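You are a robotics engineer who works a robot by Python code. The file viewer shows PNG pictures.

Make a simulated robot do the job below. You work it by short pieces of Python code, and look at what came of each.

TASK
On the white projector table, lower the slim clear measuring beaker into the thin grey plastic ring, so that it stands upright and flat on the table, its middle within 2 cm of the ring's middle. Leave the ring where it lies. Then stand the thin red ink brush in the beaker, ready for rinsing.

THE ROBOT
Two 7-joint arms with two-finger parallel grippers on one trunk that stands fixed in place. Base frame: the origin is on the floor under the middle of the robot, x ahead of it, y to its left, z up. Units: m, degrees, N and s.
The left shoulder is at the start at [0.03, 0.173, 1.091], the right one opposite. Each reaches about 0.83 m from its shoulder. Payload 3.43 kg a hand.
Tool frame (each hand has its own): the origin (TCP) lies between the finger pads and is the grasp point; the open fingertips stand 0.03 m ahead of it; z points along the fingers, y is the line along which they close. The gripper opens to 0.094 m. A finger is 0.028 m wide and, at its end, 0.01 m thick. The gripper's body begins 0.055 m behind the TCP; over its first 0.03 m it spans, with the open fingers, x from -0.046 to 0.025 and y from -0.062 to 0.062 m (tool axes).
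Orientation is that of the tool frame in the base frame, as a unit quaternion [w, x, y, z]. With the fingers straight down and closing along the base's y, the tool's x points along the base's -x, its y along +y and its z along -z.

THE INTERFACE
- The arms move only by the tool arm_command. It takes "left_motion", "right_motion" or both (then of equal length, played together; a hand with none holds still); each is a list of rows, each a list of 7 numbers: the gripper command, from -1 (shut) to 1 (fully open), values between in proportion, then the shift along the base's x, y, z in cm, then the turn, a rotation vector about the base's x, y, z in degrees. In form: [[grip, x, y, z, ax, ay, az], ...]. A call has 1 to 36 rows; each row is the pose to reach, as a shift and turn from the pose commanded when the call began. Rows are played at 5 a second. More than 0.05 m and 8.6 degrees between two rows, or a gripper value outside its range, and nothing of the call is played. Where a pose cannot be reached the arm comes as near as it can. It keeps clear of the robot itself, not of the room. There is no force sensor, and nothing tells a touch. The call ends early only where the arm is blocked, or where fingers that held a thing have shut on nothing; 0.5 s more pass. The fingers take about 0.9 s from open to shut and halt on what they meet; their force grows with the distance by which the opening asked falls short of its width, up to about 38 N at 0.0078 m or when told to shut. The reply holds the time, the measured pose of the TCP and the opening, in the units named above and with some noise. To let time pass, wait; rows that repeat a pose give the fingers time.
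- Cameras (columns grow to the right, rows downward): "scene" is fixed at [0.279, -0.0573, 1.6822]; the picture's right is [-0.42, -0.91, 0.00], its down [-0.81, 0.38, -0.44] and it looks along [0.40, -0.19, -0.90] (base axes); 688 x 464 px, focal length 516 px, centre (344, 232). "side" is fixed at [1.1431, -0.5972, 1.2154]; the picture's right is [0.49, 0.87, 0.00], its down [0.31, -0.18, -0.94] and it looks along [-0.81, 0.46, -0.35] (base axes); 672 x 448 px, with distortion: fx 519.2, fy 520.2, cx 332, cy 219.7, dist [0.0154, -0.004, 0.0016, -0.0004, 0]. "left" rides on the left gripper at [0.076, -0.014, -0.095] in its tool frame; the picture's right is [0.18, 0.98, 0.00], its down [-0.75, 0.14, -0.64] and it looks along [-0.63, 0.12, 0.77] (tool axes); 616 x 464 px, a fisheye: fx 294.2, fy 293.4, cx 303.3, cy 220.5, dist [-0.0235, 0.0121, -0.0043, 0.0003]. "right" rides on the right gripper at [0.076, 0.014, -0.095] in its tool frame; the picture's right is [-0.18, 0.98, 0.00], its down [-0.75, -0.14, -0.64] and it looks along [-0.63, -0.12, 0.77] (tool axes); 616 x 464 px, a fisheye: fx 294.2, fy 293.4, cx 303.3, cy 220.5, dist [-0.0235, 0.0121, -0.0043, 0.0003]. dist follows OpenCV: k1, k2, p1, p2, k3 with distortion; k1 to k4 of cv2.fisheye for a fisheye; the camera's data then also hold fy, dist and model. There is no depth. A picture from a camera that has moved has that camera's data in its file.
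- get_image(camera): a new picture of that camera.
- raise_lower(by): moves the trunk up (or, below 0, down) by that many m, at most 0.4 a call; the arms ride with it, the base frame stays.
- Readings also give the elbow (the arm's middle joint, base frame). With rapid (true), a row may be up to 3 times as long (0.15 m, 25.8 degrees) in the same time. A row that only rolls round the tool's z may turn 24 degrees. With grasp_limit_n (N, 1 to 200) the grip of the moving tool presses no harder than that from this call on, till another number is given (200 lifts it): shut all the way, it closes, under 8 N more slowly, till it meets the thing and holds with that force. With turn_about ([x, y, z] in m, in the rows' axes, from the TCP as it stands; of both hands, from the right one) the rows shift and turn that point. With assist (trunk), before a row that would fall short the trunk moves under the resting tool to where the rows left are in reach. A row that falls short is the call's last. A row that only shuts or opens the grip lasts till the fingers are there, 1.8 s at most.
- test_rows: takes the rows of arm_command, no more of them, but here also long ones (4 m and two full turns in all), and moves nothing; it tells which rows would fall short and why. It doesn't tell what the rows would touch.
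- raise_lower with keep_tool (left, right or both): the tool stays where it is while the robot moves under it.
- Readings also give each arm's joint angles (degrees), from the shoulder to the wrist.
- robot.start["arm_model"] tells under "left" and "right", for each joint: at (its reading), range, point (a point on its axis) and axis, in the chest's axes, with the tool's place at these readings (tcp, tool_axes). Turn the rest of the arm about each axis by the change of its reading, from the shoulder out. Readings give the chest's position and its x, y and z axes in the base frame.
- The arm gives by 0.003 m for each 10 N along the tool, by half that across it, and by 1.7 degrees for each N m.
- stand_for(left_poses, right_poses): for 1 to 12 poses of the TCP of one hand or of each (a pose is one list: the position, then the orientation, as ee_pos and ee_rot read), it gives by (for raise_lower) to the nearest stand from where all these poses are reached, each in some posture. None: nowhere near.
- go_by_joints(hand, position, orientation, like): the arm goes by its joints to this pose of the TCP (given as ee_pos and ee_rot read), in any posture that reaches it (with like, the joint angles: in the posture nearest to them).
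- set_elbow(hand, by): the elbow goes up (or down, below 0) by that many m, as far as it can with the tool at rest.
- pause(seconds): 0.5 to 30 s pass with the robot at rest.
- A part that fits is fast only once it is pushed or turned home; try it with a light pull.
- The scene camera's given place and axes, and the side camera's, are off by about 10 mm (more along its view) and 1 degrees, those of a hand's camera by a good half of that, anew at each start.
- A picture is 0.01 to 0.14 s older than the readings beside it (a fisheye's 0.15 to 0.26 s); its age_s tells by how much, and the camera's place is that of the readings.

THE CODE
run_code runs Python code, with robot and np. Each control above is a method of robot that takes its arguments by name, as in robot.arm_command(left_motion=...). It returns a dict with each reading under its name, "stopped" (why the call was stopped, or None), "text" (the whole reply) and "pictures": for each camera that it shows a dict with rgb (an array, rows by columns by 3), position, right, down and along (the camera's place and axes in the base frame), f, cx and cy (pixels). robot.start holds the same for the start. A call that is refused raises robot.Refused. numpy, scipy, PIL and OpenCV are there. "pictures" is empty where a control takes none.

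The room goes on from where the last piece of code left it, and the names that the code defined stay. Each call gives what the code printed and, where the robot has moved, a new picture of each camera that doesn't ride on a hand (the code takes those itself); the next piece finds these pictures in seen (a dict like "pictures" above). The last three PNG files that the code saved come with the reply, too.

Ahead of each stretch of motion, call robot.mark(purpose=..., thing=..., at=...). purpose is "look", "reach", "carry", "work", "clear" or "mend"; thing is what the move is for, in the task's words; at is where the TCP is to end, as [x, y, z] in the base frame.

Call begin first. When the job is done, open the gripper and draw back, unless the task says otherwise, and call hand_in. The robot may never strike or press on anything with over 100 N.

Request:
begin()

```text
The code runs in /workdir/runs/start0.
clock: 0.0
left_ee_pos: [0.4282, 0.0241, 1.1235]
left_ee_rot: [0.0, 0.0, 1.0, 0.0]
left_gripper_width: 0.0942
left_joint angles: [-31.4, 26.2, -3.4, 90.6, -16.8, 73.6, 34.5]
left_elbow: [0.1801, 0.1846, 1.3794]
right_ee_pos: [0.3636, -0.4244, 1.12]
right_ee_rot: [0.002, -0.001, 1.0, 0.0]
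right_gripper_width: 0.0941
right_joint angles: [26.0, 6.0, 1.2, 92.9, -19.1, 73.2, -20.6]
right_elbow: [0.093, -0.3104, 1.3777]
trunk travel left (down, up): [-0.208, 0.202]
chest position: [-0.0, 0.0001, 1.0906]
chest axes: [[1.0, 0.0002, 0.0], [-0.0002, 1.0, 0.0], [0.0, 0.0, 1.0]]
at 0 s; pictures: scene, side
```

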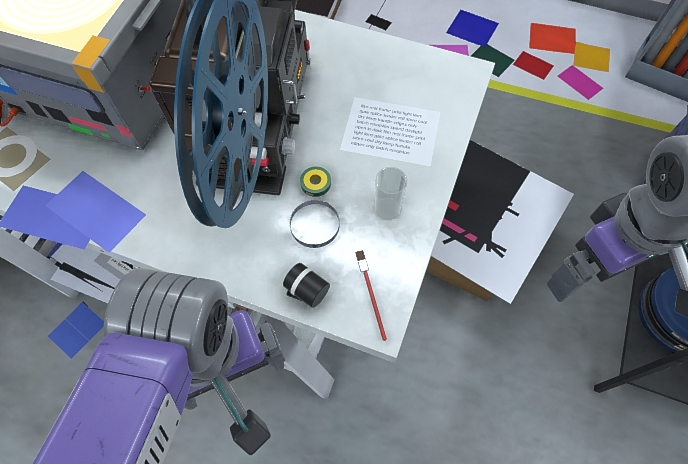

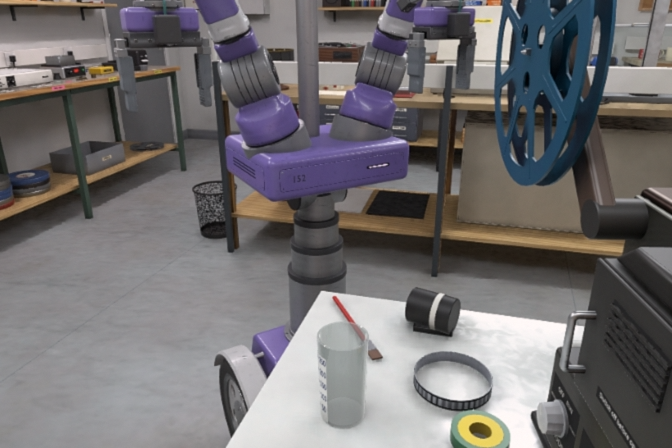

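```python
from PIL import Image
import cv2
print(robot.start.keys())
print(robot.start['text'])
P=robot.start['pictures']
for k,v in P.items(): print(k,{a:b for a,b in v.items() if a!='rgb'})
def crop(img,x0,y0,x1,y1,s,name):
    im=Image.fromarray(img[y0:y1,x0:x1]).resize(((x1-x0)*s,(y1-y0)*s),Image.BICUBIC); im.save(name)
crop(P['scene']['rgb'],260,140,440,370,5,'a.png')
crop(P['side']['rgb'],290,270,530,448,5,'b.png')
r=robot.get_image(camera='right'); l=robot.get_image(camera='left')
R0=r['pictures']['right'];L0=l['pictures']['left']
Image.fromarray(np.hstack([L0['rgb'],R0['rgb']])).save('c.png')
print({a:b for a,b in R0.items() if a!='rgb'})
print(robot.start['arm_model'])
```

```text
dict_keys(['stopped', 'text', 'clock', 'left_ee_pos', 'left_ee_rot', 'left_gripper_width', 'left_joint angles', 'left_elbow', 'right_ee_pos', 'right_ee_rot', 'right_gripper_width', 'right_joint angles', 'right_elbow', 'trunk travel left (down, up)', 'chest position', 'chest axes', 'pictures', 'arm_model'])
clock: 0.0
left_ee_pos: [0.4282, 0.0241, 1.1235]
left_ee_rot: [0.0, 0.0, 1.0, 0.0]
left_gripper_width: 0.0942
left_joint angles: [-31.4, 26.2, -3.4, 90.6, -16.8, 73.6, 34.5]
left_elbow: [0.1801, 0.1846, 1.3794]
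right_ee_pos: [0.3636, -0.4244, 1.12]
right_ee_rot: [0.002, -0.001, 1.0, 0.0]
right_gripper_width: 0.0941
right_joint angles: [26.0, 6.0, 1.2, 92.9, -19.1, 73.2, -20.6]
right_elbow: [0.093, -0.3104, 1.3777]
trunk travel left (down, up): [-0.208, 0.202]
chest position: [-0.0, 0.0001, 1.0906]
chest axes: [[1.0, 0.0002, 0.0], [-0.0002, 1.0, 0.0], [0.0, 0.0, 1.0]]
scene {'position': array([ 0.279 , -0.0573,  1.6822]), 'right': array([-0.4206, -0.9073,  0.    ]), 'down': array([-0.8135,  0.3771, -0.4428]), 'along': array([ 0.4017, -0.1862, -0.8966]), 'f': 516.5, 'cx': 344.0, 'cy': 232.0, 'age_s': 0.04}
right {'position': array([ 0.2869, -0.4109,  1.2158]), 'right': array([1.822e-01, 9.833e-01, 3.000e-04]), 'down': array([ 0.7532, -0.1398,  0.6427]), 'along': array([ 0.6319, -0.1168, -0.7662]), 'f': 294.2, 'cx': 303.3, 'cy': 220.5, 'fy': 293.4, 'dist': array([-0.0235,  0.0121, -0.0043,  0.0003]), 'model': 'fisheye', 'age_s': 0.187}
left {'position': array([0.3525, 0.0095, 1.2176]), 'right': array([-0.1849,  0.9828, -0.0015]), 'down': array([0.7532, 0.1426, 0.6421]), 'along': array([ 0.6312,  0.1176, -0.7666]), 'f': 294.2, 'cx': 303.3, 'cy': 220.5, 'fy': 293.4, 'dist': array([-0.0235,  0.0121, -0.0043,  0.0003]), 'model': 'fisheye', 'age_s': 0.193}
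side {'position': array([ 1.1431, -0.5972,  1.2154]), 'right': array([0.4941, 0.8694, 0.    ]), 'down': array([ 0.3084, -0.1753, -0.935 ]), 'along': array([-0.8129,  0.4619, -0.3547]), 'f': 519.2, 'cx': 332.0, 'cy': 219.7, 'fy': 520.2, 'dist': array([ 0.0154, -0.004 ,  0.0016, -0.0004,  0.    ]), 'model': 'radial', 'age_s': 0.015}
{'position': array([ 0.2869, -0.4109,  1.2158]), 'right': array([1.822e-01, 9.833e-01, 3.000e-04]), 'down': array([ 0.7532, -0.1398,  0.6427]), 'along': array([ 0.6319, -0.1168, -0.7662]), 'f': 294.2, 'cx': 303.3, 'cy': 220.5, 'fy': 293.4, 'dist': array([-0.0235,  0.0121, -0.0043,  0.0003]), 'model': 'fisheye', 'age_s': 0.187}
{'left': {'at': [-31.42, 26.2, -3.38, 90.63, -16.78, 73.65, 34.51], 'range': [[-129.0, 129.0], [-84.0, 118.0], [-147.0, 147.0], [2.0, 147.0], [-164.0, 164.0], [-115.0, 115.0], [-172.0, 172.0]], 'point': [[0.03, 0.1192, -0.1485], [0.03, 0.1734, 0.0], [0.0664, 0.1823, 0.0892], [0.1797, 0.1837, 0.2876], [0.2687, 0.135, 0.2934], [0.4288, 0.025, 0.2365], [0.4288, 0.025, 0.1665]], 'axis': [[0.0, 0.3429, 0.9394], [0.5212, 0.8017, -0.2926], [-0.3768, -0.0915, -0.9218], [0.4752, 0.8351, -0.2771], [-0.791, 0.5434, 0.2813], [0.5663, 0.8242, 0.0], [-0.0002, 0.0002, 1.0]], 'slides': [False, False, False, False, False, False, False], 'tcp': [0.4288, 0.025, 0.0314], 'tool_axes': [[-1.0, -0.0003, -0.0002], [-0.0003, 1.0, -0.0002], [0.0002, -0.0002, -1.0]]}, 'right': {'at': [26.03, 6.02, 1.22, 92.89, -19.06, 73.22, -20.63], 'range': [[-129.0, 129.0], [-84.0, 118.0], [-147.0, 147.0], [2.0, 147.0], [-164.0, 164.0], [-115.0, 115.0], [-172.0, 172.0]], 'point': [[0.03, -0.1192, -0.1485], [0.03, -0.1734, 0.0], [0.0391, -0.2106, 0.0888], [0.0924, -0.31, 0.2875], [0.1828, -0.3562, 0.2923], [0.3643, -0.4242, 0.2341], [0.3644, -0.4242, 0.1641]], 'axis':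 [[0.0, 0.3429, -0.9394], [0.4388, 0.8441, 0.3081], [0.0942, -0.3842, 0.9184], [0.4197, 0.8518, 0.3133], [0.8968, -0.3361, -0.2876], [0.3511, 0.9363, 0.0006], [0.0014, 0.0002, -1.0]], 'slides': [False, False, False, False, False, False, False], 'tcp': [0.3646, -0.4242, 0.0291], 'tool_axes': [[-1.0, -0.0012, -0.0014], [-0.0012, 1.0, 0.0002], [0.0014, 0.0002, -1.0]]}}
at 0 s; pictures: a.png, b.png, c.png
```

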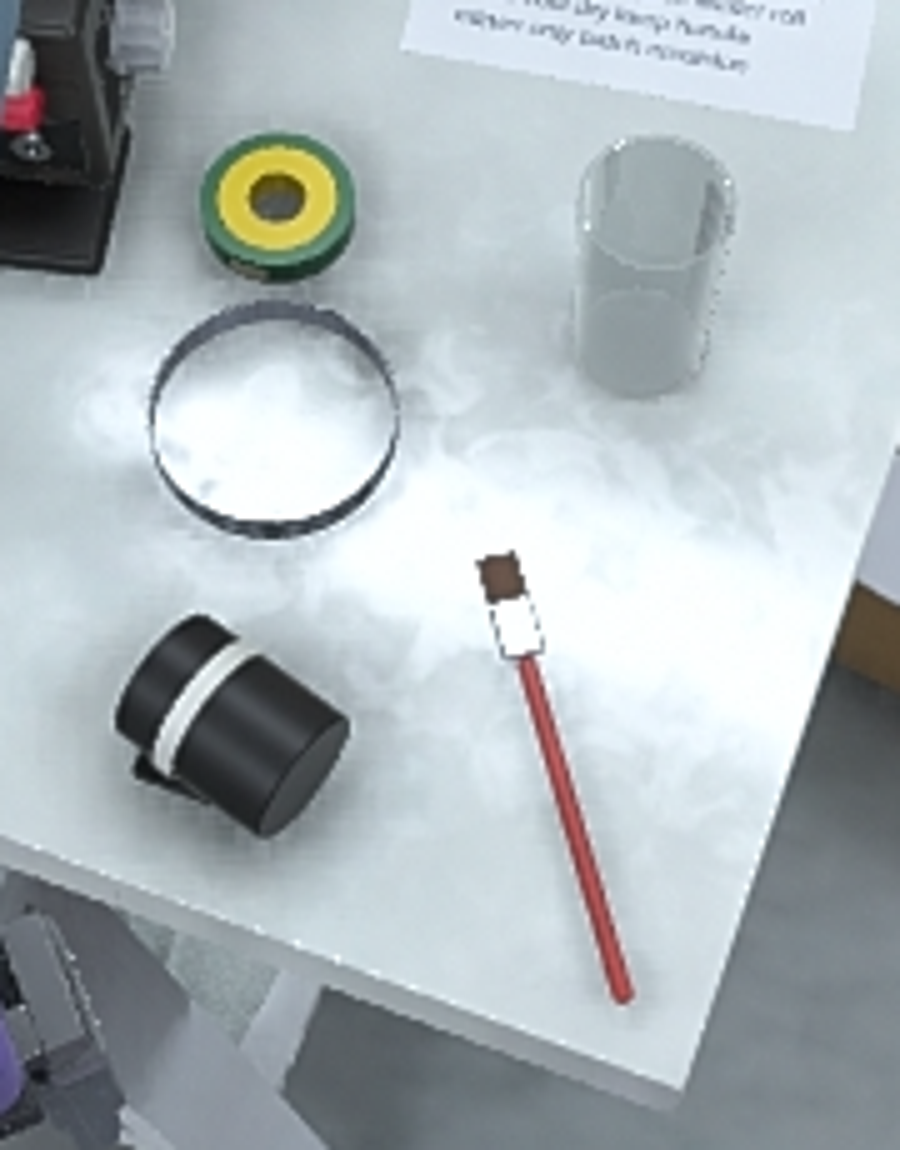

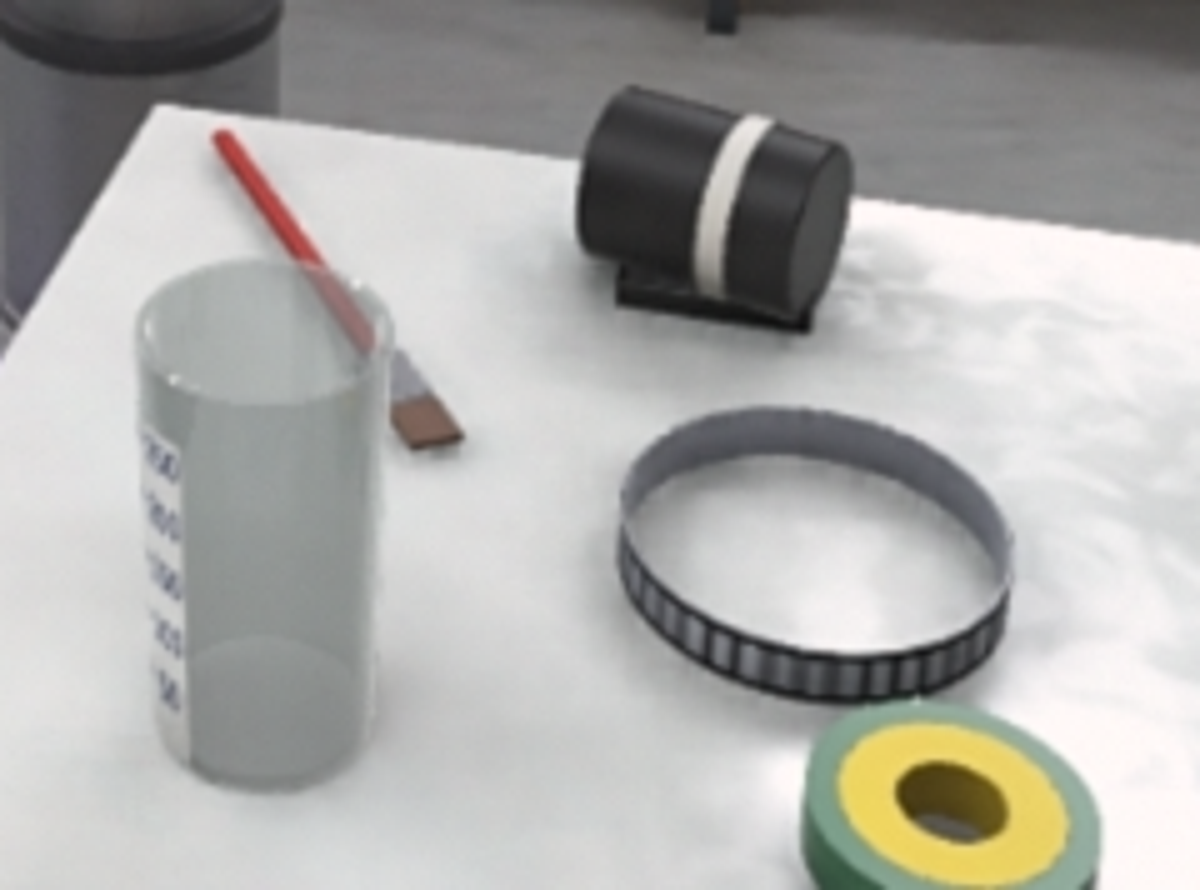

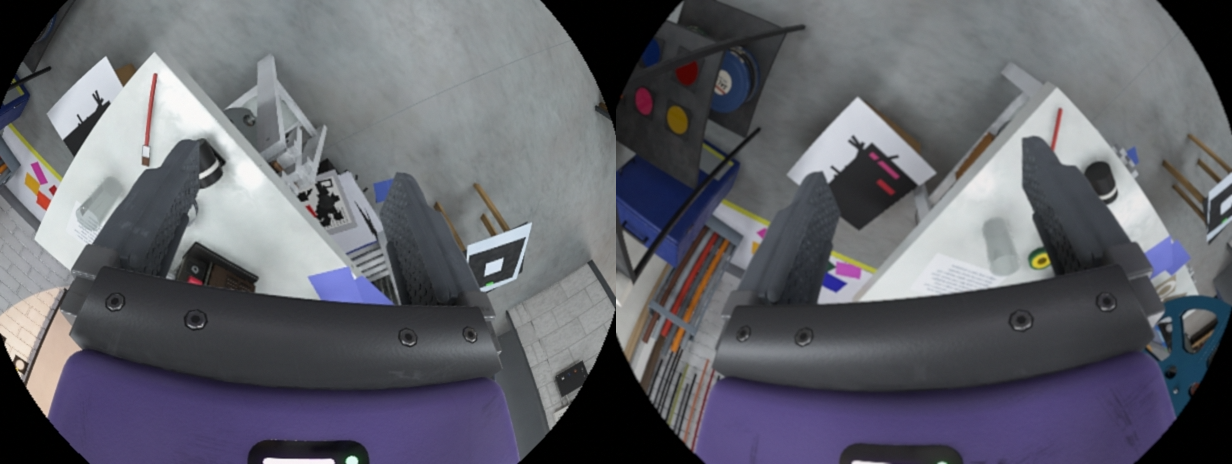

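```python
from scipy.spatial.transform import Rotation as Rot
from scipy.optimize import least_squares
def Rc(c):
    M=np.array([c['right'],c['down'],c['along']]).T
    u,s,v=np.linalg.svd(M); return u@v
def K(c): return np.array([[c['f'],0,c['cx']],[0,c.get('fy',c['f']),c['cy']],[0,0,1.]])
def ray(c,uv):
    p=np.array(uv,float).reshape(1,1,2)
    m=c.get('model')
    if m=='fisheye': n=cv2.fisheye.undistortPoints(p,K(c),np.array(c['dist']))[0,0]
    elif m=='radial': n=cv2.undistortPoints(p,K(c),np.array(c['dist']))[0,0]
    else: n=np.array([(uv[0]-c['cx'])/c['f'],(uv[1]-c['cy'])/c['f']])
    d=Rc(c)@np.array([n[0],n[1],1]); return np.array(c['position']),d/np.linalg.norm(d)
def proj(c,X):
    X=np.atleast_2d(X); q=(X-np.array(c['position']))@Rc(c)
    m=c.get('model')
    if m=='fisheye':
        r=np.hypot(q[:,0],q[:,1]); th=np.arctan2(r,q[:,2]); k=c['dist']
        td=th*(1+k[0]*th**2+k[1]*th**4+k[2]*th**6+k[3]*th**8); s=td/np.maximum(r,1e-12)
        return np.c_[c['f']*q[:,0]*s+c['cx'],c['fy']*q[:,1]*s+c['cy']]
    if m=='radial':
        return cv2.projectPoints(q.reshape(-1,1,3),np.zeros(3),np.zeros(3),K(c),np.array(c['dist']))[0].reshape(-1,2)
    return np.c_[c['f']*q[:,0]/q[:,2]+c['cx'],c['f']*q[:,1]/q[:,2]+c['cy']]
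def tri(obs):
    A=np.zeros((3,3));b=np.zeros(3);rs=[ray(c,uv) for c,uv in obs]
    for o,d in rs:
        M=np.eye(3)-np.outer(d,d);A+=M;b+=M@o
    X=np.linalg.solve(A,b)
    return X,[round(float(np.linalg.norm(np.cross(X-o,d))),4) for o,d in rs]
def onz(c,uv,z):
    o,d=ray(c,uv); return o+d*(z-o[2])/d[2]
np.set_printoptions(precision=4,suppress=True)
S0=P['scene'];D0=P['side']
def sa(x,y): return (260+(x+.5)/5-.5,140+(y+.5)/5-.5)
def sb(x,y): return (290+(x+.5)/5-.5,270+(y+.5)/5-.5)
feat={'corner':(sa(685,1090),sb(158,104)),
'brush_end':(sa(624,1000),sb(220,133)),
'brush_tip':(sa(496,556),sb(437,441)),
'ferr':(sa(507,598),sb(412,399)),
'tape':(sa(277,196),sb(951,800)),
'ringtop':(sa(274,412),sb(815,532)),
'beakertop':(sa(656,202),sb(265,330)),
'beakerbot':(sa(641,342),sb(268,712)),
}
for k,(a,b) in feat.items(): print(k,*tri([(S0,a),(D0,b)]))
crop(R0['rgb'],330,70,560,310,4,'a.png')
crop(L0['rgb'],30,40,260,280,4,'b.png')
```

```text
corner [ 0.4275 -0.22    0.7768] [0.0067, 0.0067]
brush_end [ 0.4637 -0.2149  0.7813] [0.006, 0.006]
brush_tip [ 0.6398 -0.2477  0.7784] [0.0075, 0.0075]
ferr [ 0.6216 -0.2437  0.7799] [0.0074, 0.0074]
tape [ 0.8192 -0.2336  0.79  ] [0.0087, 0.0087]
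ringtop [ 0.7302 -0.1933  0.7871] [0.0089, 0.0089]
beakertop [ 0.7018 -0.34    0.8801] [0.0066, 0.0066]
beakerbot [ 0.7026 -0.3411  0.7732] [0.0087, 0.0087]
at 0 s; pictures: a.png, b.png
```

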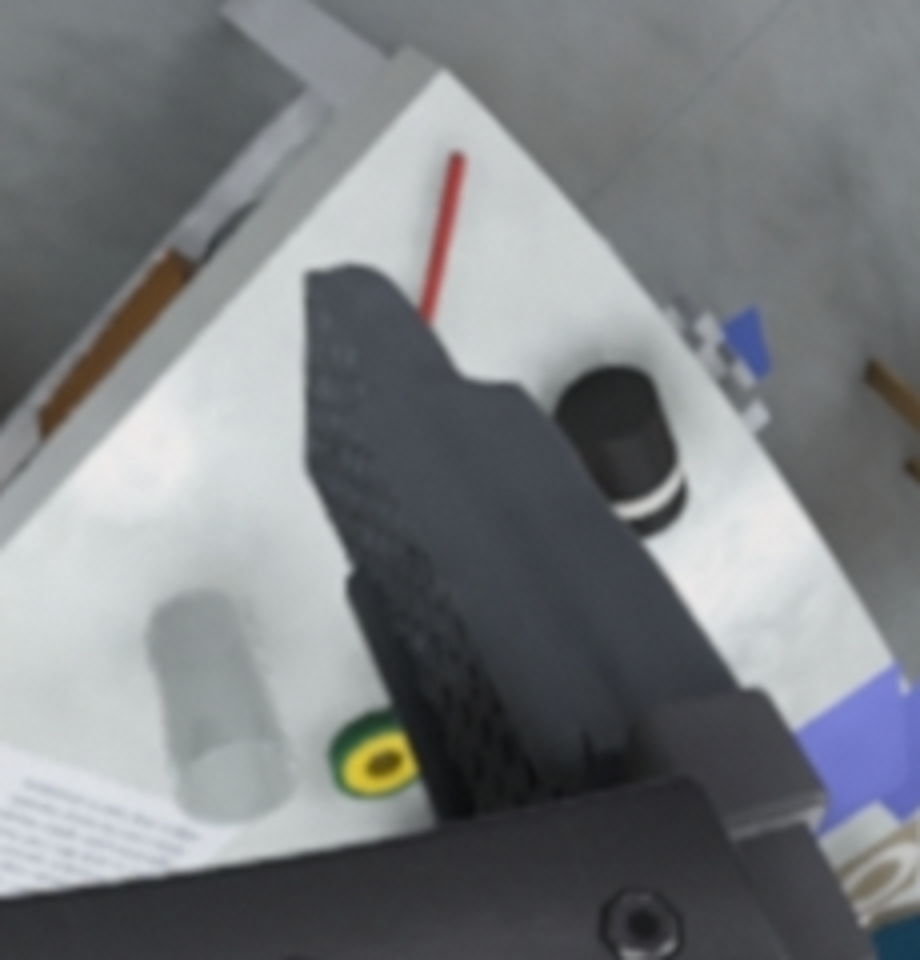

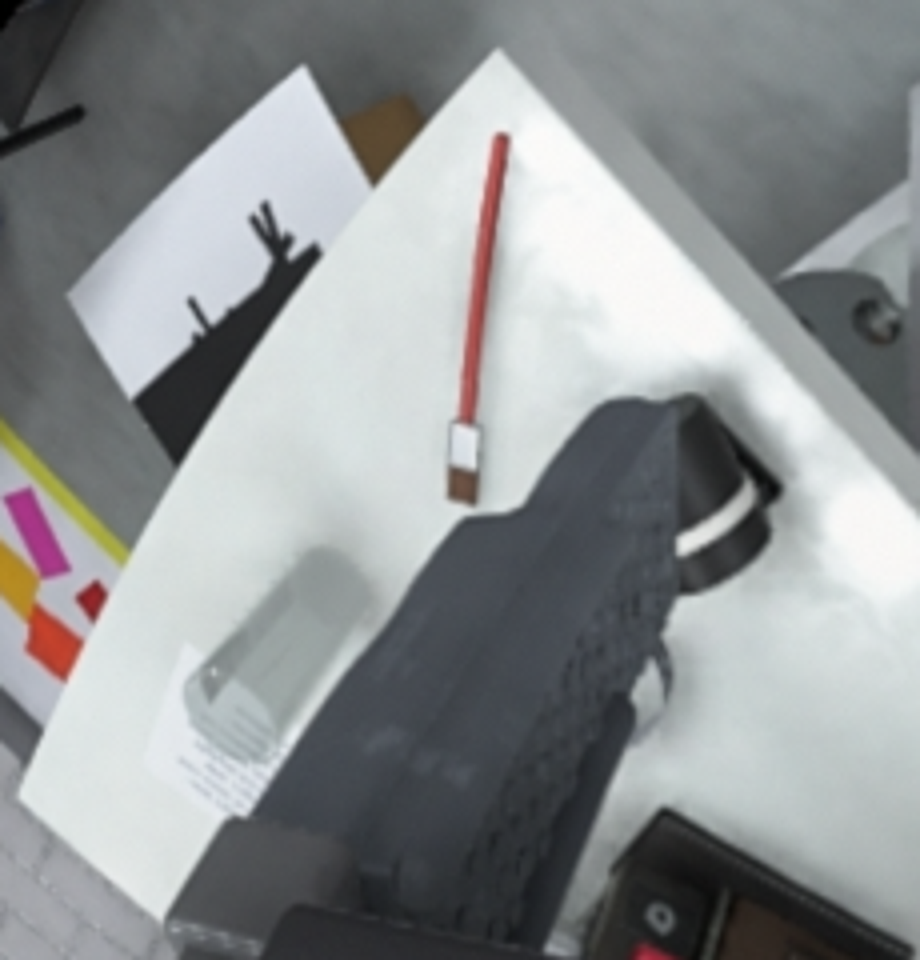

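```python
def ra(x,y): return (330+(x+.5)/4-.5,70+(y+.5)/4-.5)
def la(x,y): return (30+(x+.5)/4-.5,40+(y+.5)/4-.5)
views={'S0':('scene',S0),'D0':('side',D0),'R0':('right',R0),'L0':('left',L0)}
obs=[]
for k,(a,b) in feat.items():
    obs+= [(k,'S0',a,0.6),(k,'D0',b,0.6)]
obs+=[('corner','R0',ra(445,69),.6),('corner','L0',la(499,47),.6),('brush_end','R0',ra(458,155),.6),('brush_end','L0',la(502,135),.6),
('brush_tip','L0',la(461,502),.6),('ferr','L0',la(463,468),.6),('tape','R0',ra(384,763),.6),('beakertop','R0',ra(233,782),1),('beakerbot','R0',ra(194,630),1),
('beakertop','L0',la(232,718),1.5),('beakerbot','L0',la(330,585),1.5),('corner2','L0',la(20,797),.6),('corner2','S0',(494,63),1)]
camn=['scene','side','right','left']
def adj(c,p):
    c=dict(c);R=Rc(c); R2=R@Rot.from_rotvec(p[3:]).as_matrix()
    c['position']=np.array(c['position'])+R@p[:3];c['right'],c['down'],c['along']=R2.T;return c
def BA(obs,extra=None,verbose=True):
    names=sorted({o[0] for o in obs})
    X0=np.array([tri([(views[v][1],uv) for n,v,uv,s in obs if n==k])[0] for k in names])
    def f(x):
        cp={n:x[6*i:6*i+6] for i,n in enumerate(camn)};X=dict(zip(names,x[24:].reshape(-1,3)))
        cs={v:adj(c,cp[n]) for v,(n,c) in views.items()}
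        r=[(proj(cs[v],X[n])[0]-uv)/s for n,v,uv,s in obs]
        for n in camn:
            k=1 if n in('scene','side') else .55
            r.append(cp[n]/(k*np.array([.006,.006,.01,.011,.011,.011])))
        if extra: r.append(np.array(extra(X)))
        return np.concatenate(r)
    s=least_squares(f,np.r_[np.zeros(24),X0.ravel()],x_scale=.01)
    cov=np.linalg.inv(s.jac.T@s.jac);sd=np.sqrt(np.diag(cov))
    cp={n:s.x[6*i:6*i+6] for i,n in enumerate(camn)};X=dict(zip(names,s.x[24:].reshape(-1,3)))
    if verbose:
        print('cost',s.cost)
        for n in camn: print(n,cp[n][:3],np.degrees(cp[n][3:]))
        for i,n in enumerate(names): print(n,X[n],sd[24+3*i:27+3*i])
        for i,o in enumerate(obs):
            if np.abs(s.fun[2*i:2*i+2]).max()>2: print('res',o[:2],s.fun[2*i:2*i+2]*o[3])
    return cp,X
def ex(X): return [(X['corner'][2]-X['corner2'][2])/.001,(X['corner'][2]+.002-X['beakerbot'][2])/.002,(X['corner'][2]+.004-X['brush_end'][2])/.001,*( (X['beakertop']-X['beakerbot'])[:2]/.001)]
cp,X=BA(obs,ex)
crop(S0['rgb'],520,180,688,330,6,'a.png')
crop(D0['rgb'],100,0,500,130,3,'b.png')
crop(S0['rgb'],130,0,360,260,4,'c.png')
```

```text
cost 7.946116492573989
scene [-0.0003  0.0021 -0.0123] [-0.1852 -0.6939 -0.3939]
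side [-0.0002 -0.0009  0.0085] [-0.2882 -0.2509  0.1595]
right [-0.0009  0.0014  0.0048] [-0.1342 -0.2915  0.0283]
left [ 0.0003 -0.0003  0.0008] [ 0.0391 -0.0543  0.1692]
beakerbot [ 0.7013 -0.3353  0.77  ] [0.0041 0.0031 0.0051]
beakertop [ 0.701  -0.3354  0.8771] [0.0041 0.003  0.0043]
brush_end [ 0.4591 -0.2101  0.7741] [0.0033 0.0029 0.0054]
brush_tip [ 0.637  -0.2418  0.7736] [0.0039 0.003  0.0051]
corner [ 0.4224 -0.215   0.7697] [0.0032 0.0029 0.0054]
corner2 [ 0.9475 -0.7369  0.7697] [0.0071 0.0069 0.0055]
ferr [ 0.6183 -0.2379  0.7745] [0.0038 0.003  0.0051]
ringtop [ 0.7269 -0.1855  0.782 ] [0.0044 0.0031 0.0051]
tape [ 0.8161 -0.2252  0.7854] [0.0048 0.0032 0.0051]
at 0 s; pictures: a.png, b.png, c.png
```

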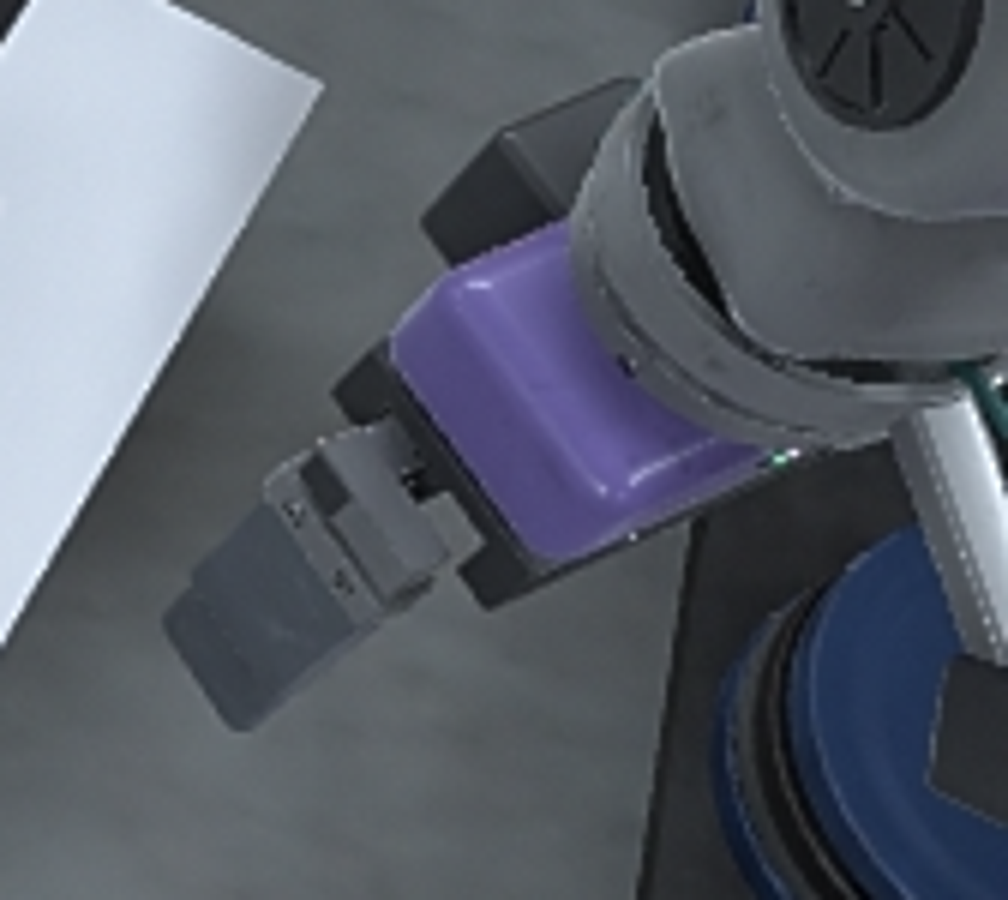

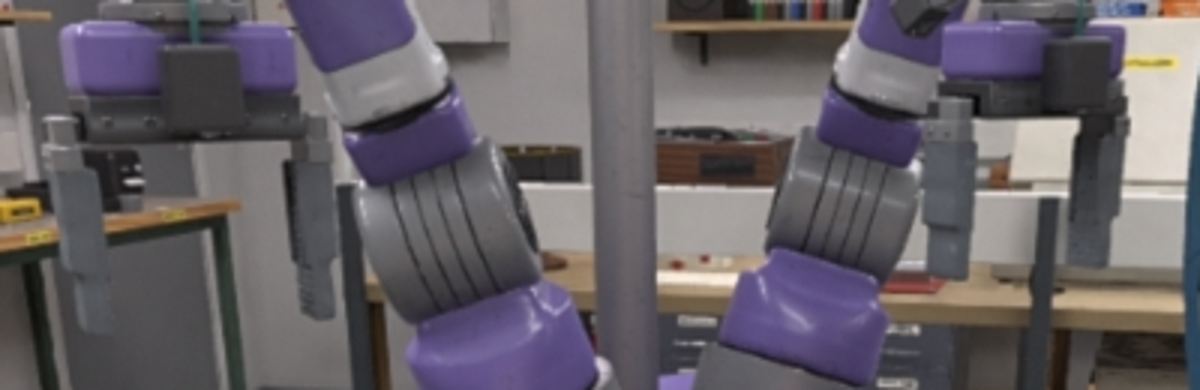

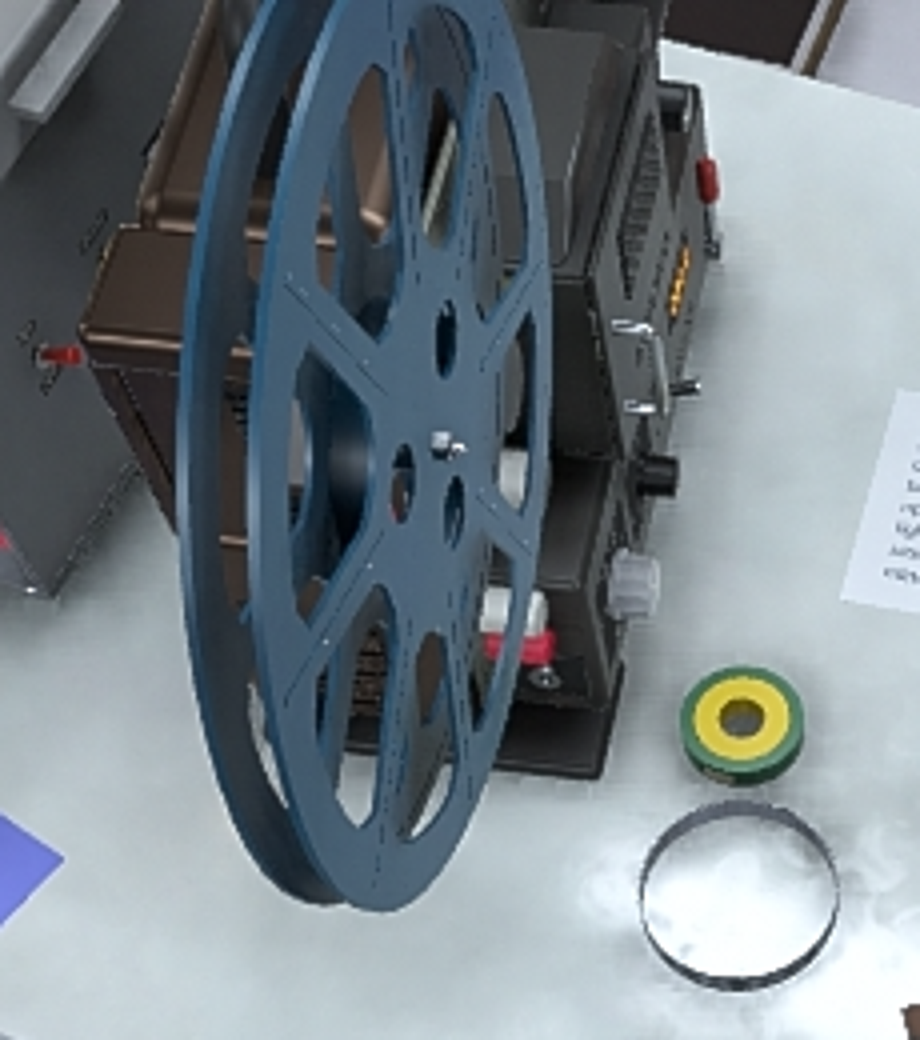

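```python
S=adj(S0,cp['scene']);D=adj(D0,cp['side'])
print('hub',tri([(S,(240,110.3)),(D,(526,50))]))
print('knob',tri([(S,(130+655/4,585/4)),(D,(543,418))]))
print('handle top',tri([(S,(130+650/4,330/4)),(D,(572,316))]))
print('lens',tri([(S,sa(230,725)),(D,sb(715,205))]))
# beaker radius
for c,a,b,z in [(S,sa(578,202),sa(735,202),.877),(D,sb(137,330),sb(393,330),.877),(S,sa(574,342),sa(708,342),.771),(D,sb(158,712),sb(378,712),.771),(S,sa(150,415),sa(399,415),.782),(D,sb(618,525),sb(1013,545),.782)]:
    print(np.linalg.norm(onz(c,a,z)-onz(c,b,z)))
print('brush w',np.linalg.norm(onz(S,sa(567,833),.774)-onz(S,sa(588,827),.774)))
for h in ['left','right']:
    p=np.array(robot.start[h+'_ee_pos'])
    pts=np.array([p+[0,s*.052,-.03] for s in(-1,1)])
    print(h,proj(D,pts),(proj(D,pts)-[100,0]+.5)*3,(proj(S,pts)-[520,180]+.5)*6)
crop(D0['rgb'],460,0,672,448,3,'a.png')
```

```text
hub (array([ 0.7108, -0.1044,  1.1804]), [0.0004, 0.0004])
knob (array([ 0.8744, -0.2054,  0.8381]), [0.0012, 0.0012])
handle top (array([ 0.9034, -0.2306,  0.9793]), [0.0004, 0.0004])
lens (array([ 0.6064, -0.1191,  0.7963]), [0.0003, 0.0003])
0.05796436784489163
0.058381272312776504
0.05439376188049828
0.05312256851916257
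0.09872125237385332
0.10049606069888846
brush w 0.008154972680832293
left [[417.9622  95.0683]
 [464.4749  90.9146]] [[ 955.3865  286.7048]
 [1094.9248  274.2437]] [[-1483.8391  1072.6428]
 [-2005.8246  1303.4503]]
right [[133.2641 114.7692]
 [206.6112 108.6871]] [[101.2924 345.8076]
 [321.3335 327.5613]] [[625.3133 474.5138]
 [209.013  668.1498]]
at 0 s; pictures: a.png
```

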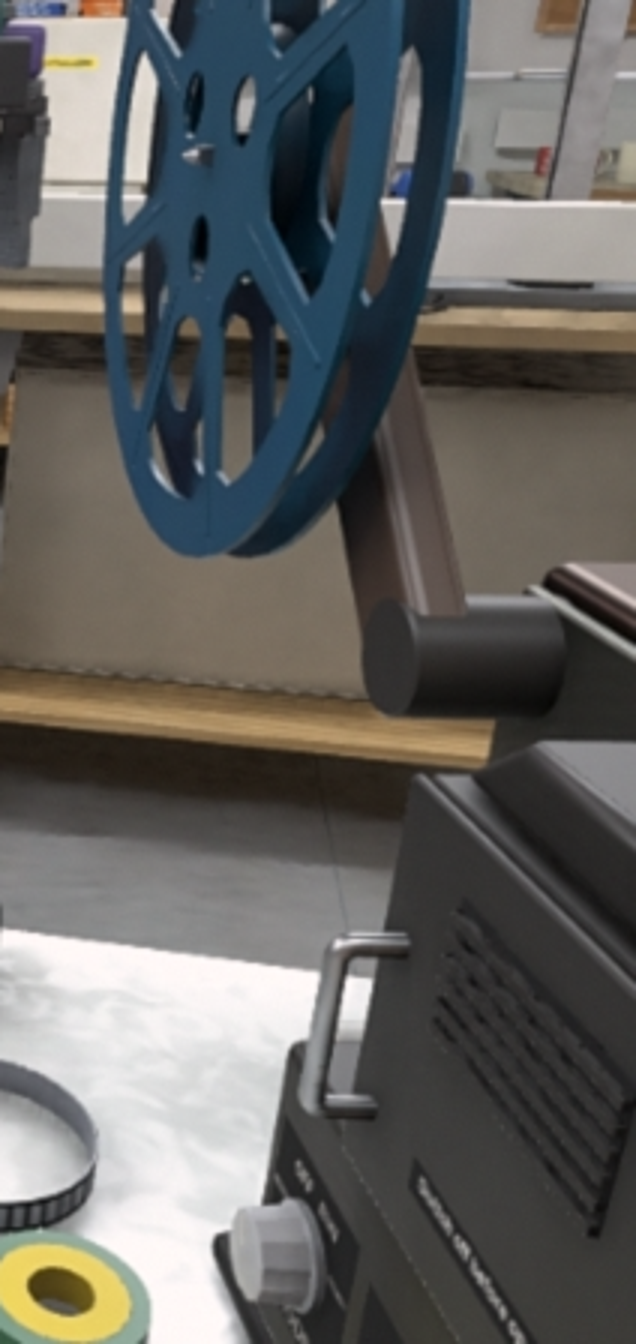

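```python
# reel near flange fit
sp=[(130+x/4,y/4) for x,y in [(252,450),(262,280),(300,70),(258,650),(300,820),(380,910),(460,830),(525,640),(551,400),(540,160),(505,20)]]
dp=[(460+x/3,y/3) for x,y in [(105,250),(112,100),(128,5),(115,400),(150,520),(200,556),(280,490),(345,360),(385,170),(400,10)]]
def f(x):
    n=np.array([np.cos(x[4]),np.sin(x[4]),0]);r=[]
    for c,ps in((S,sp),(D,dp)):
        for p in ps:
            o,d=ray(c,p);Y=o+d*((x[:3]-o)@n)/(d@n);r.append(np.linalg.norm(Y-x[:3])-x[3])
    return r
s=least_squares(f,[.715,-.1,1.18,.15,np.radians(55)]);reel=s.x;print(reel,np.degrees(reel[4]),np.abs(s.fun).max())
AM=robot.start['arm_model']['right']
def fk(q,chest=np.array([0,0,1.0906])):
    R=np.eye(3);t=np.zeros(3);pts=[]
    for i in range(7):
        p=np.array(AM['point'][i]);a=np.array(AM['axis'][i]);a=a/np.linalg.norm(a)
        pts.append(R@p+t+chest)
        Ri=Rot.from_rotvec(a*np.radians(q[i]-AM['at'][i])).as_matrix()
        t=t+R@(p-Ri@p);R=R@Ri
    return R@np.array(AM['tcp'])+t+chest,R@np.array(AM['tool_axes']).T,np.array(pts)
lo,hi=np.array(AM['range']).T
def ik(p,R,q0,chest=np.array([0,0,1.0906])):
    def f(q):
        a,b,_=fk(q,chest);return np.r_[(a-p)*1000,Rot.from_matrix(b@R.T).as_rotvec()*300,(q-q0)*.01]
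    s=least_squares(f,np.clip(q0,lo+.1,hi-.1),bounds=(lo,hi));return s.x,np.linalg.norm(s.fun[:6])
Rdown=np.diag([-1.,1,-1])
def Rz(a): return Rot.from_euler('z',a,degrees=True).as_matrix()
def Ry(a): return Rot.from_euler('y',a,degrees=True).as_matrix()
def ori(az,tilt,flip=False): return Rz(az)@Ry(-tilt)@Rdown@(Rz(180) if flip else np.eye(3))
def chain(poses,q,p,R,chest=np.array([0,0,1.0906])):
    for p1,R1 in poses:
        rv=Rot.from_matrix(R1@R.T).as_rotvec();em=0
        for t in np.linspace(0,1,11)[1:]:
            q,e=ik(p+(np.array(p1)-p)*t,Rot.from_rotvec(rv*t).as_matrix()@R,q,chest);em=max(e,em)
        p=np.array(p1);R=R1;print(p,q.round(0),round(em,1),'elbow',fk(q,chest)[2][3].round(2))
    return q
q0=np.array(AM['at']);p0,Rs,_=fk(q0)
for az,tl in[(30,90),(45,90),(45,70),(60,70)]:
    print(az,tl)
    chain([([.701,-.335,.85],ori(5,45)),([.727,-.185,.85],ori(20,45)),([.5,-.217,.8],ori(-10,90-tl)),([.5,-.25,.95],ori(-10,0)),([.71,-.2,1.04],ori(az,tl,True)),([.71,-.2,.92],ori(az,tl,True))],q0,p0,Rs)
```

```text
[ 0.7164 -0.1034  1.1802  0.1509  1.013 ] 58.04151026317813 0.007272905042389033
30 90
[ 0.701 -0.335  0.85 ] [ 26.  63.  12.  64. -19.   7. -20.] 0.0 elbow [ 0.3  -0.33  1.16]
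[ 0.727 -0.185  0.85 ] [ 16.  69.  15.  60. -22.  11. -24.] 0.0 elbow [ 0.33 -0.28  1.14]
[ 0.5   -0.217  0.8  ] [ -4.  55. -18.  93. -10.  32.  12.] 0.0 elbow [ 0.31 -0.22  1.24]
[ 0.5  -0.25  0.95] [ -7.  37. -19.  92. -11.  50.   9.] 0.0 elbow [ 0.25 -0.24  1.32]
[ 0.71 -0.2   1.04] [ 28.  54.  20.  80. 109.  40.  19.] 0.0 elbow [ 0.28 -0.34  1.2 ]
[ 0.71 -0.2   0.92] [ 30.  70.  18.  71. 107.  47.  13.] 0.0 elbow [ 0.31 -0.34  1.12]
45 90
[ 0.701 -0.335  0.85 ] [ 26.  63.  12.  64. -19.   7. -20.] 0.0 elbow [ 0.3  -0.33  1.16]
[ 0.727 -0.185  0.85 ] [ 16.  69.  15.  60. -22.  11. -24.] 0.0 elbow [ 0.33 -0.28  1.14]
[ 0.5   -0.217  0.8  ] [ -4.  55. -18.  93. -10.  32.  12.] 0.0 elbow [ 0.31 -0.22  1.24]
[ 0.5  -0.25  0.95] [ -7.  37. -19.  92. -11.  50.   9.] 0.0 elbow [ 0.25 -0.24  1.32]
[ 0.71 -0.2   1.04] [27. 59. 17. 64. 80. 51. 47.] 0.0 elbow [ 0.3  -0.34  1.17]
[ 0.71 -0.2   0.92] [29. 76. 16. 53. 79. 55. 41.] 0.0 elbow [ 0.32 -0.33  1.08]
45 70
[ 0.701 -0.335  0.85 ] [ 26.  63.  12.  64. -19.   7. -20.] 0.0 elbow [ 0.3  -0.33  1.16]
[ 0.727 -0.185  0.85 ] [ 16.  69.  15.  60. -22.  11. -24.] 0.0 elbow [ 0.33 -0.28  1.14]
[ 0.5   -0.217  0.8  ] [-13.  53. -28. 110.   2.  -1.   5.] 0.0 elbow [ 0.3  -0.19  1.26]
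[ 0.5  -0.25  0.95] [-15.  39. -31.  92.  -1.  49.   1.] 0.0 elbow [ 0.25 -0.21  1.32]
[ 0.71 -0.2   1.04] [10. 53. -9. 62. 74. 50. 68.] 0.0 elbow [ 0.3  -0.28  1.23]
[ 0.71 -0.2   0.92] [16. 66. -6. 58. 80. 49. 55.] 0.0 elbow [ 0.33 -0.29  1.15]
60 70
[ 0.701 -0.335  0.85 ] [ 26.  63.  12.  64. -19.   7. -20.] 0.0 elbow [ 0.3  -0.33  1.16]
[ 0.727 -0.185  0.85 ] [ 16.  69.  15.  60. -22.  11. -24.] 0.0 elbow [ 0.33 -0.28  1.14]
[ 0.5   -0.217  0.8  ] [-13.  53. -28. 110.   2.  -1.   5.] 0.0 elbow [ 0.3  -0.19  1.26]
[ 0.5  -0.25  0.95] [-15.  39. -31.  92.  -1.  49.   1.] 0.0 elbow [ 0.25 -0.21  1.32]
[ 0.71 -0.2   1.04] [15. 67. -6. 32. 60. 71. 81.] 0.0 elbow [ 0.33 -0.29  1.15]
[ 0.71 -0.2   0.92] [19. 83. -5. 20. 61. 71. 76.] 0.0 elbow [ 0.33 -0.28  1.06]
at 0 s; pictures: none, as the robot has not moved
```

```python
from scipy.interpolate import CubicSpline, PchipInterpolator
from scipy.spatial.transform import RotationSpline
def q2R(q): return Rot.from_quat([q[1],q[2],q[3],q[0]]).as_matrix()
cur={'p':np.array([.3641,-.4243,1.1199]),'R':Rdown.copy(),'g':1.0}
def path(wps,g=None,v=.035,w=6.5,nmin=3):
    ps=[cur['p']]+[np.array(a,float) for a,b in wps];Rs_=[cur['R']]+[b for a,b in wps]
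    d=[max(np.linalg.norm(ps[i+1]-ps[i])/v,np.degrees(Rot.from_matrix(Rs_[i+1]@Rs_[i].T).magnitude())/w,.2) for i in range(len(wps))]
    T=np.r_[0,np.cumsum(d)]
    fp=PchipInterpolator(T,np.array(ps));fr=PchipInterpolator(T,np.array([Rot.from_matrix(R@cur['R'].T).as_rotvec() for R in Rs_]))
    n=min(36,max(nmin,int(np.ceil(T[-1]))+2))
    while True:
        sp=np.minimum(1,np.minimum(np.arange(n)+.7,np.arange(n)[::-1]+.5)/2.5);t=np.cumsum(sp)/sp.sum()*T[-1];t[-1]=T[-1]
        pp=fp(t);rr=fr(t)
        dp=np.linalg.norm(np.diff(np.vstack([ps[0],pp]),axis=0),axis=1).max()
        RR=Rot.from_rotvec(np.vstack([np.zeros(3),rr]));dr=np.degrees((RR[1:]*RR[:-1].inv()).magnitude()).max()
        if (dp<.048 and dr<8.3) or n>=36: break
        n+=1
    gs=np.full(n,cur['g']) if g is None else cur['g']+(g-cur['g'])*np.clip((t/T[-1]-.4)/.4,0,1)
    return np.c_[gs,(pp-ps[0])*100,np.degrees(rr)].round(4).tolist()
def play(rows,**kw):
    r=robot.arm_command(right_motion=rows,**kw);l=np.array(rows[-1])
    cur['p']=cur['p']+l[1:4]/100;cur['R']=Rot.from_rotvec(np.radians(l[4:])).as_matrix()@cur['R'];cur['g']=l[0]
    print('stopped',r['stopped'],'n',len(rows),'pos',r['right_ee_pos'],'err',np.array(r['right_ee_pos'])-cur['p'],np.degrees(Rot.from_matrix(q2R(r['right_ee_rot'])@cur['R'].T).as_rotvec()),'w',r['right_gripper_width'],r['right_joint angles'],r['chest position'])
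    return r
def snap(name,cam='right'):
    c=robot.get_image(camera=cam)['pictures'][cam];views[name]=(cam,c);return c
Rb=ori(10,38)
G=np.array([.701,-.3354,.845])-.008*Rb[:,2]
pre=G-.10*Rb[:,2]
rows=path([(pre,Rb)])
def rel(p,R,g=1): return [g,*((np.array(p)-cur['p'])*100),*np.degrees(Rot.from_matrix(R@cur['R'].T).as_rotvec())]
dl=np.array([.026,.15,0])
t=robot.test_rows(right_motion=rows+[rel(G,Rb),rel(G+[0,0,.05],Rb),rel(G+dl+[0,0,.05],Rb),rel(G+dl,Rb)])
print(t['text'],pre,len(rows))
```

```text
every row is in reach [ 0.6355 -0.3469  0.9301] 12
at 0 s; pictures: scene, side
```

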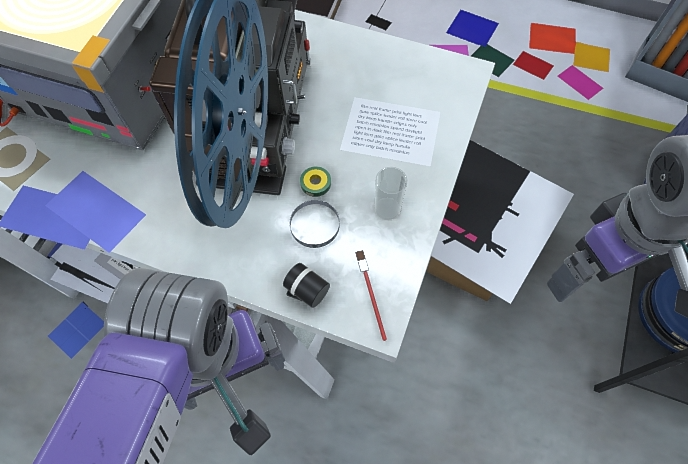

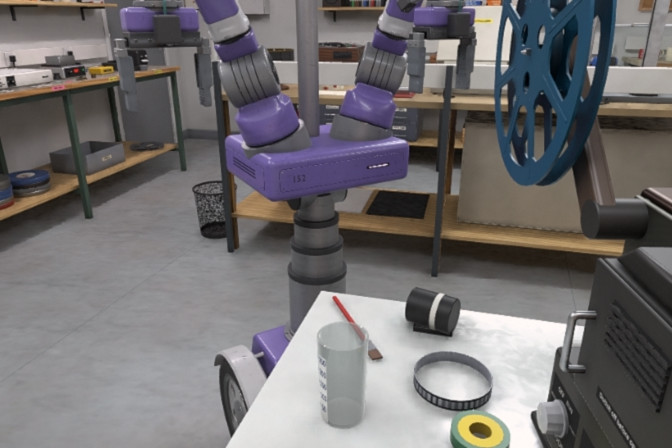

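```python
robot.mark(purpose='reach',thing='slim clear measuring beaker',at=G.tolist())
r1=play(rows)
R1=snap('R1');S1=snap('S1','scene');D1=snap('D1','side')
def circ(c,r,n=60): a=np.linspace(0,2*np.pi,n);return np.array(c)+np.c_[r*np.cos(a),r*np.sin(a),0*a]
def show(c,n,name,box=None,s=2,pts=None):
    img=c['rgb'];x0,y0,x1,y1=box or (0,0,img.shape[1],img.shape[0])
    im=np.array(Image.fromarray(img[y0:y1,x0:x1]).resize(((x1-x0)*s,(y1-y0)*s),Image.BICUBIC))
    if pts is not None:
        for u in proj(adj(c,cp[n]),pts):
            cv2.circle(im,(int(round((u[0]-x0+.5)*s-.5)),int(round((u[1]-y0+.5)*s-.5))),1,(255,0,255),-1)
    Image.fromarray(im).save(name)
def model(): return np.vstack([circ(X['beakertop'],.029),circ(X['beakerbot'],.027),circ(X['ringtop'],.05),*X.values()])
show(R1,'right','a.png',pts=model())
```

```text
stopped None n 12 pos [0.6361, -0.3464, 0.9284] err [ 0.0006  0.0005 -0.0017] [0.1034 0.1567 0.2359] w 0.0941 [28.1, 44.8, 11.7, 80.1, -12.5, 17.2, -28.8] [-0.0, -0.0001, 1.0906]
at 3 s; pictures: scene, side, a.png
```

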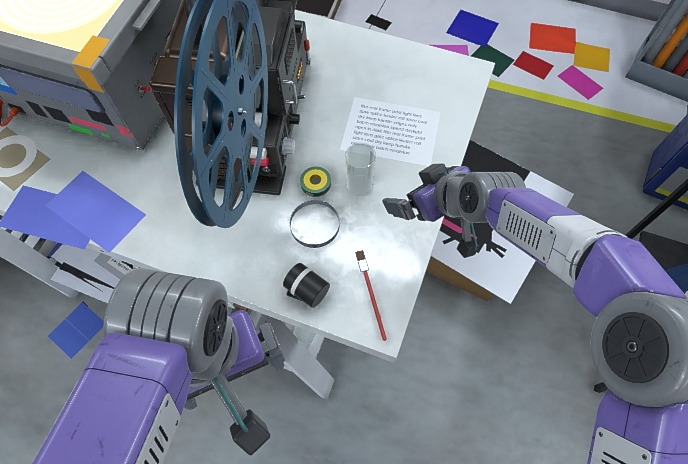

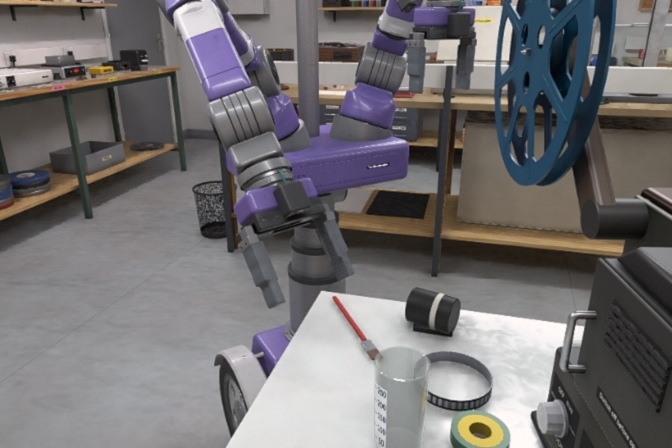

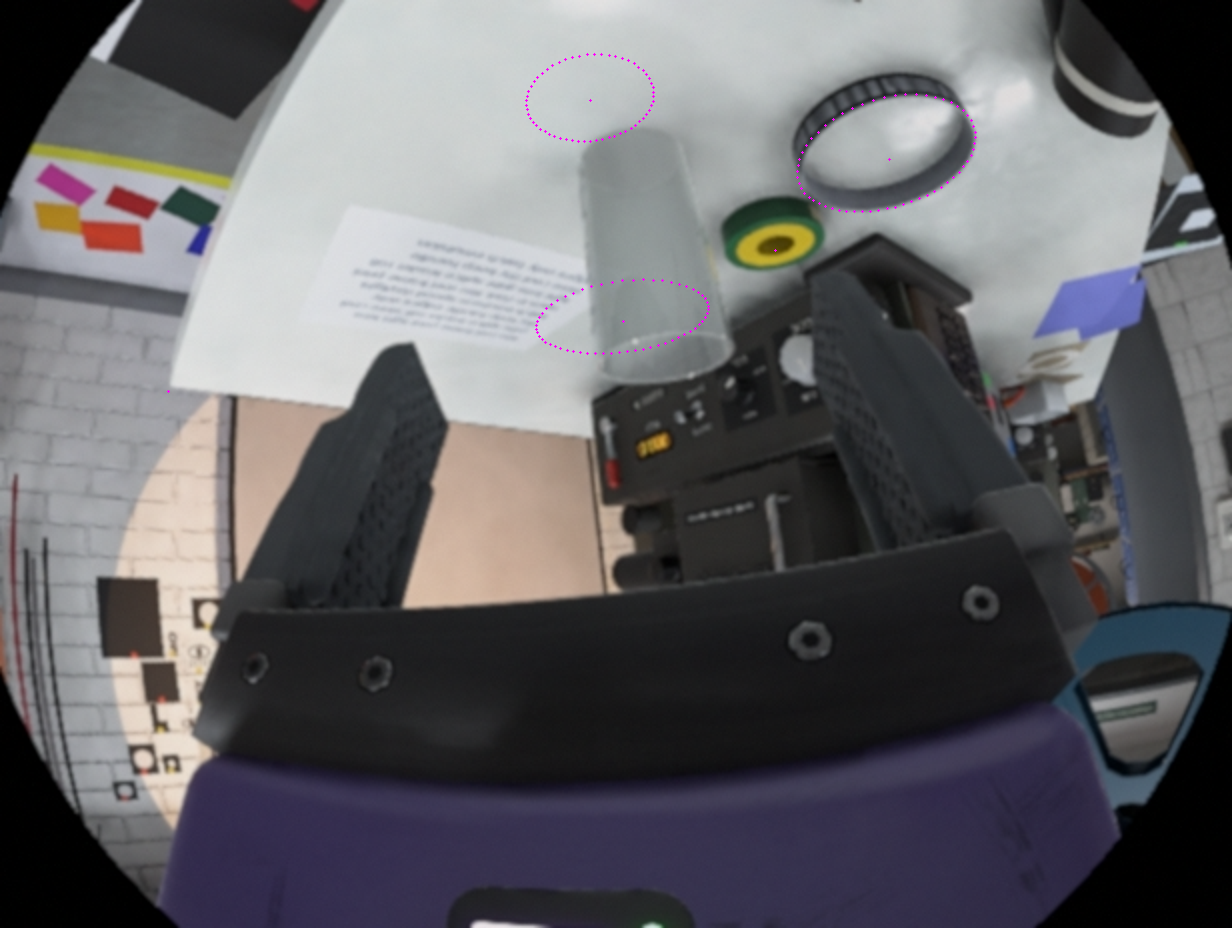

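```python
R1=snap('R1');S1=snap('S1','scene');D1=snap('D1','side')
show(S1,'scene','a.png',(270,120,450,260),6)
show(D1,'side','b.png',(340,320,530,448),6)
show(R1,'right','c.png',(270,20,500,210),5)
```

```text
at 3 s; pictures: a.png, b.png, c.png
```

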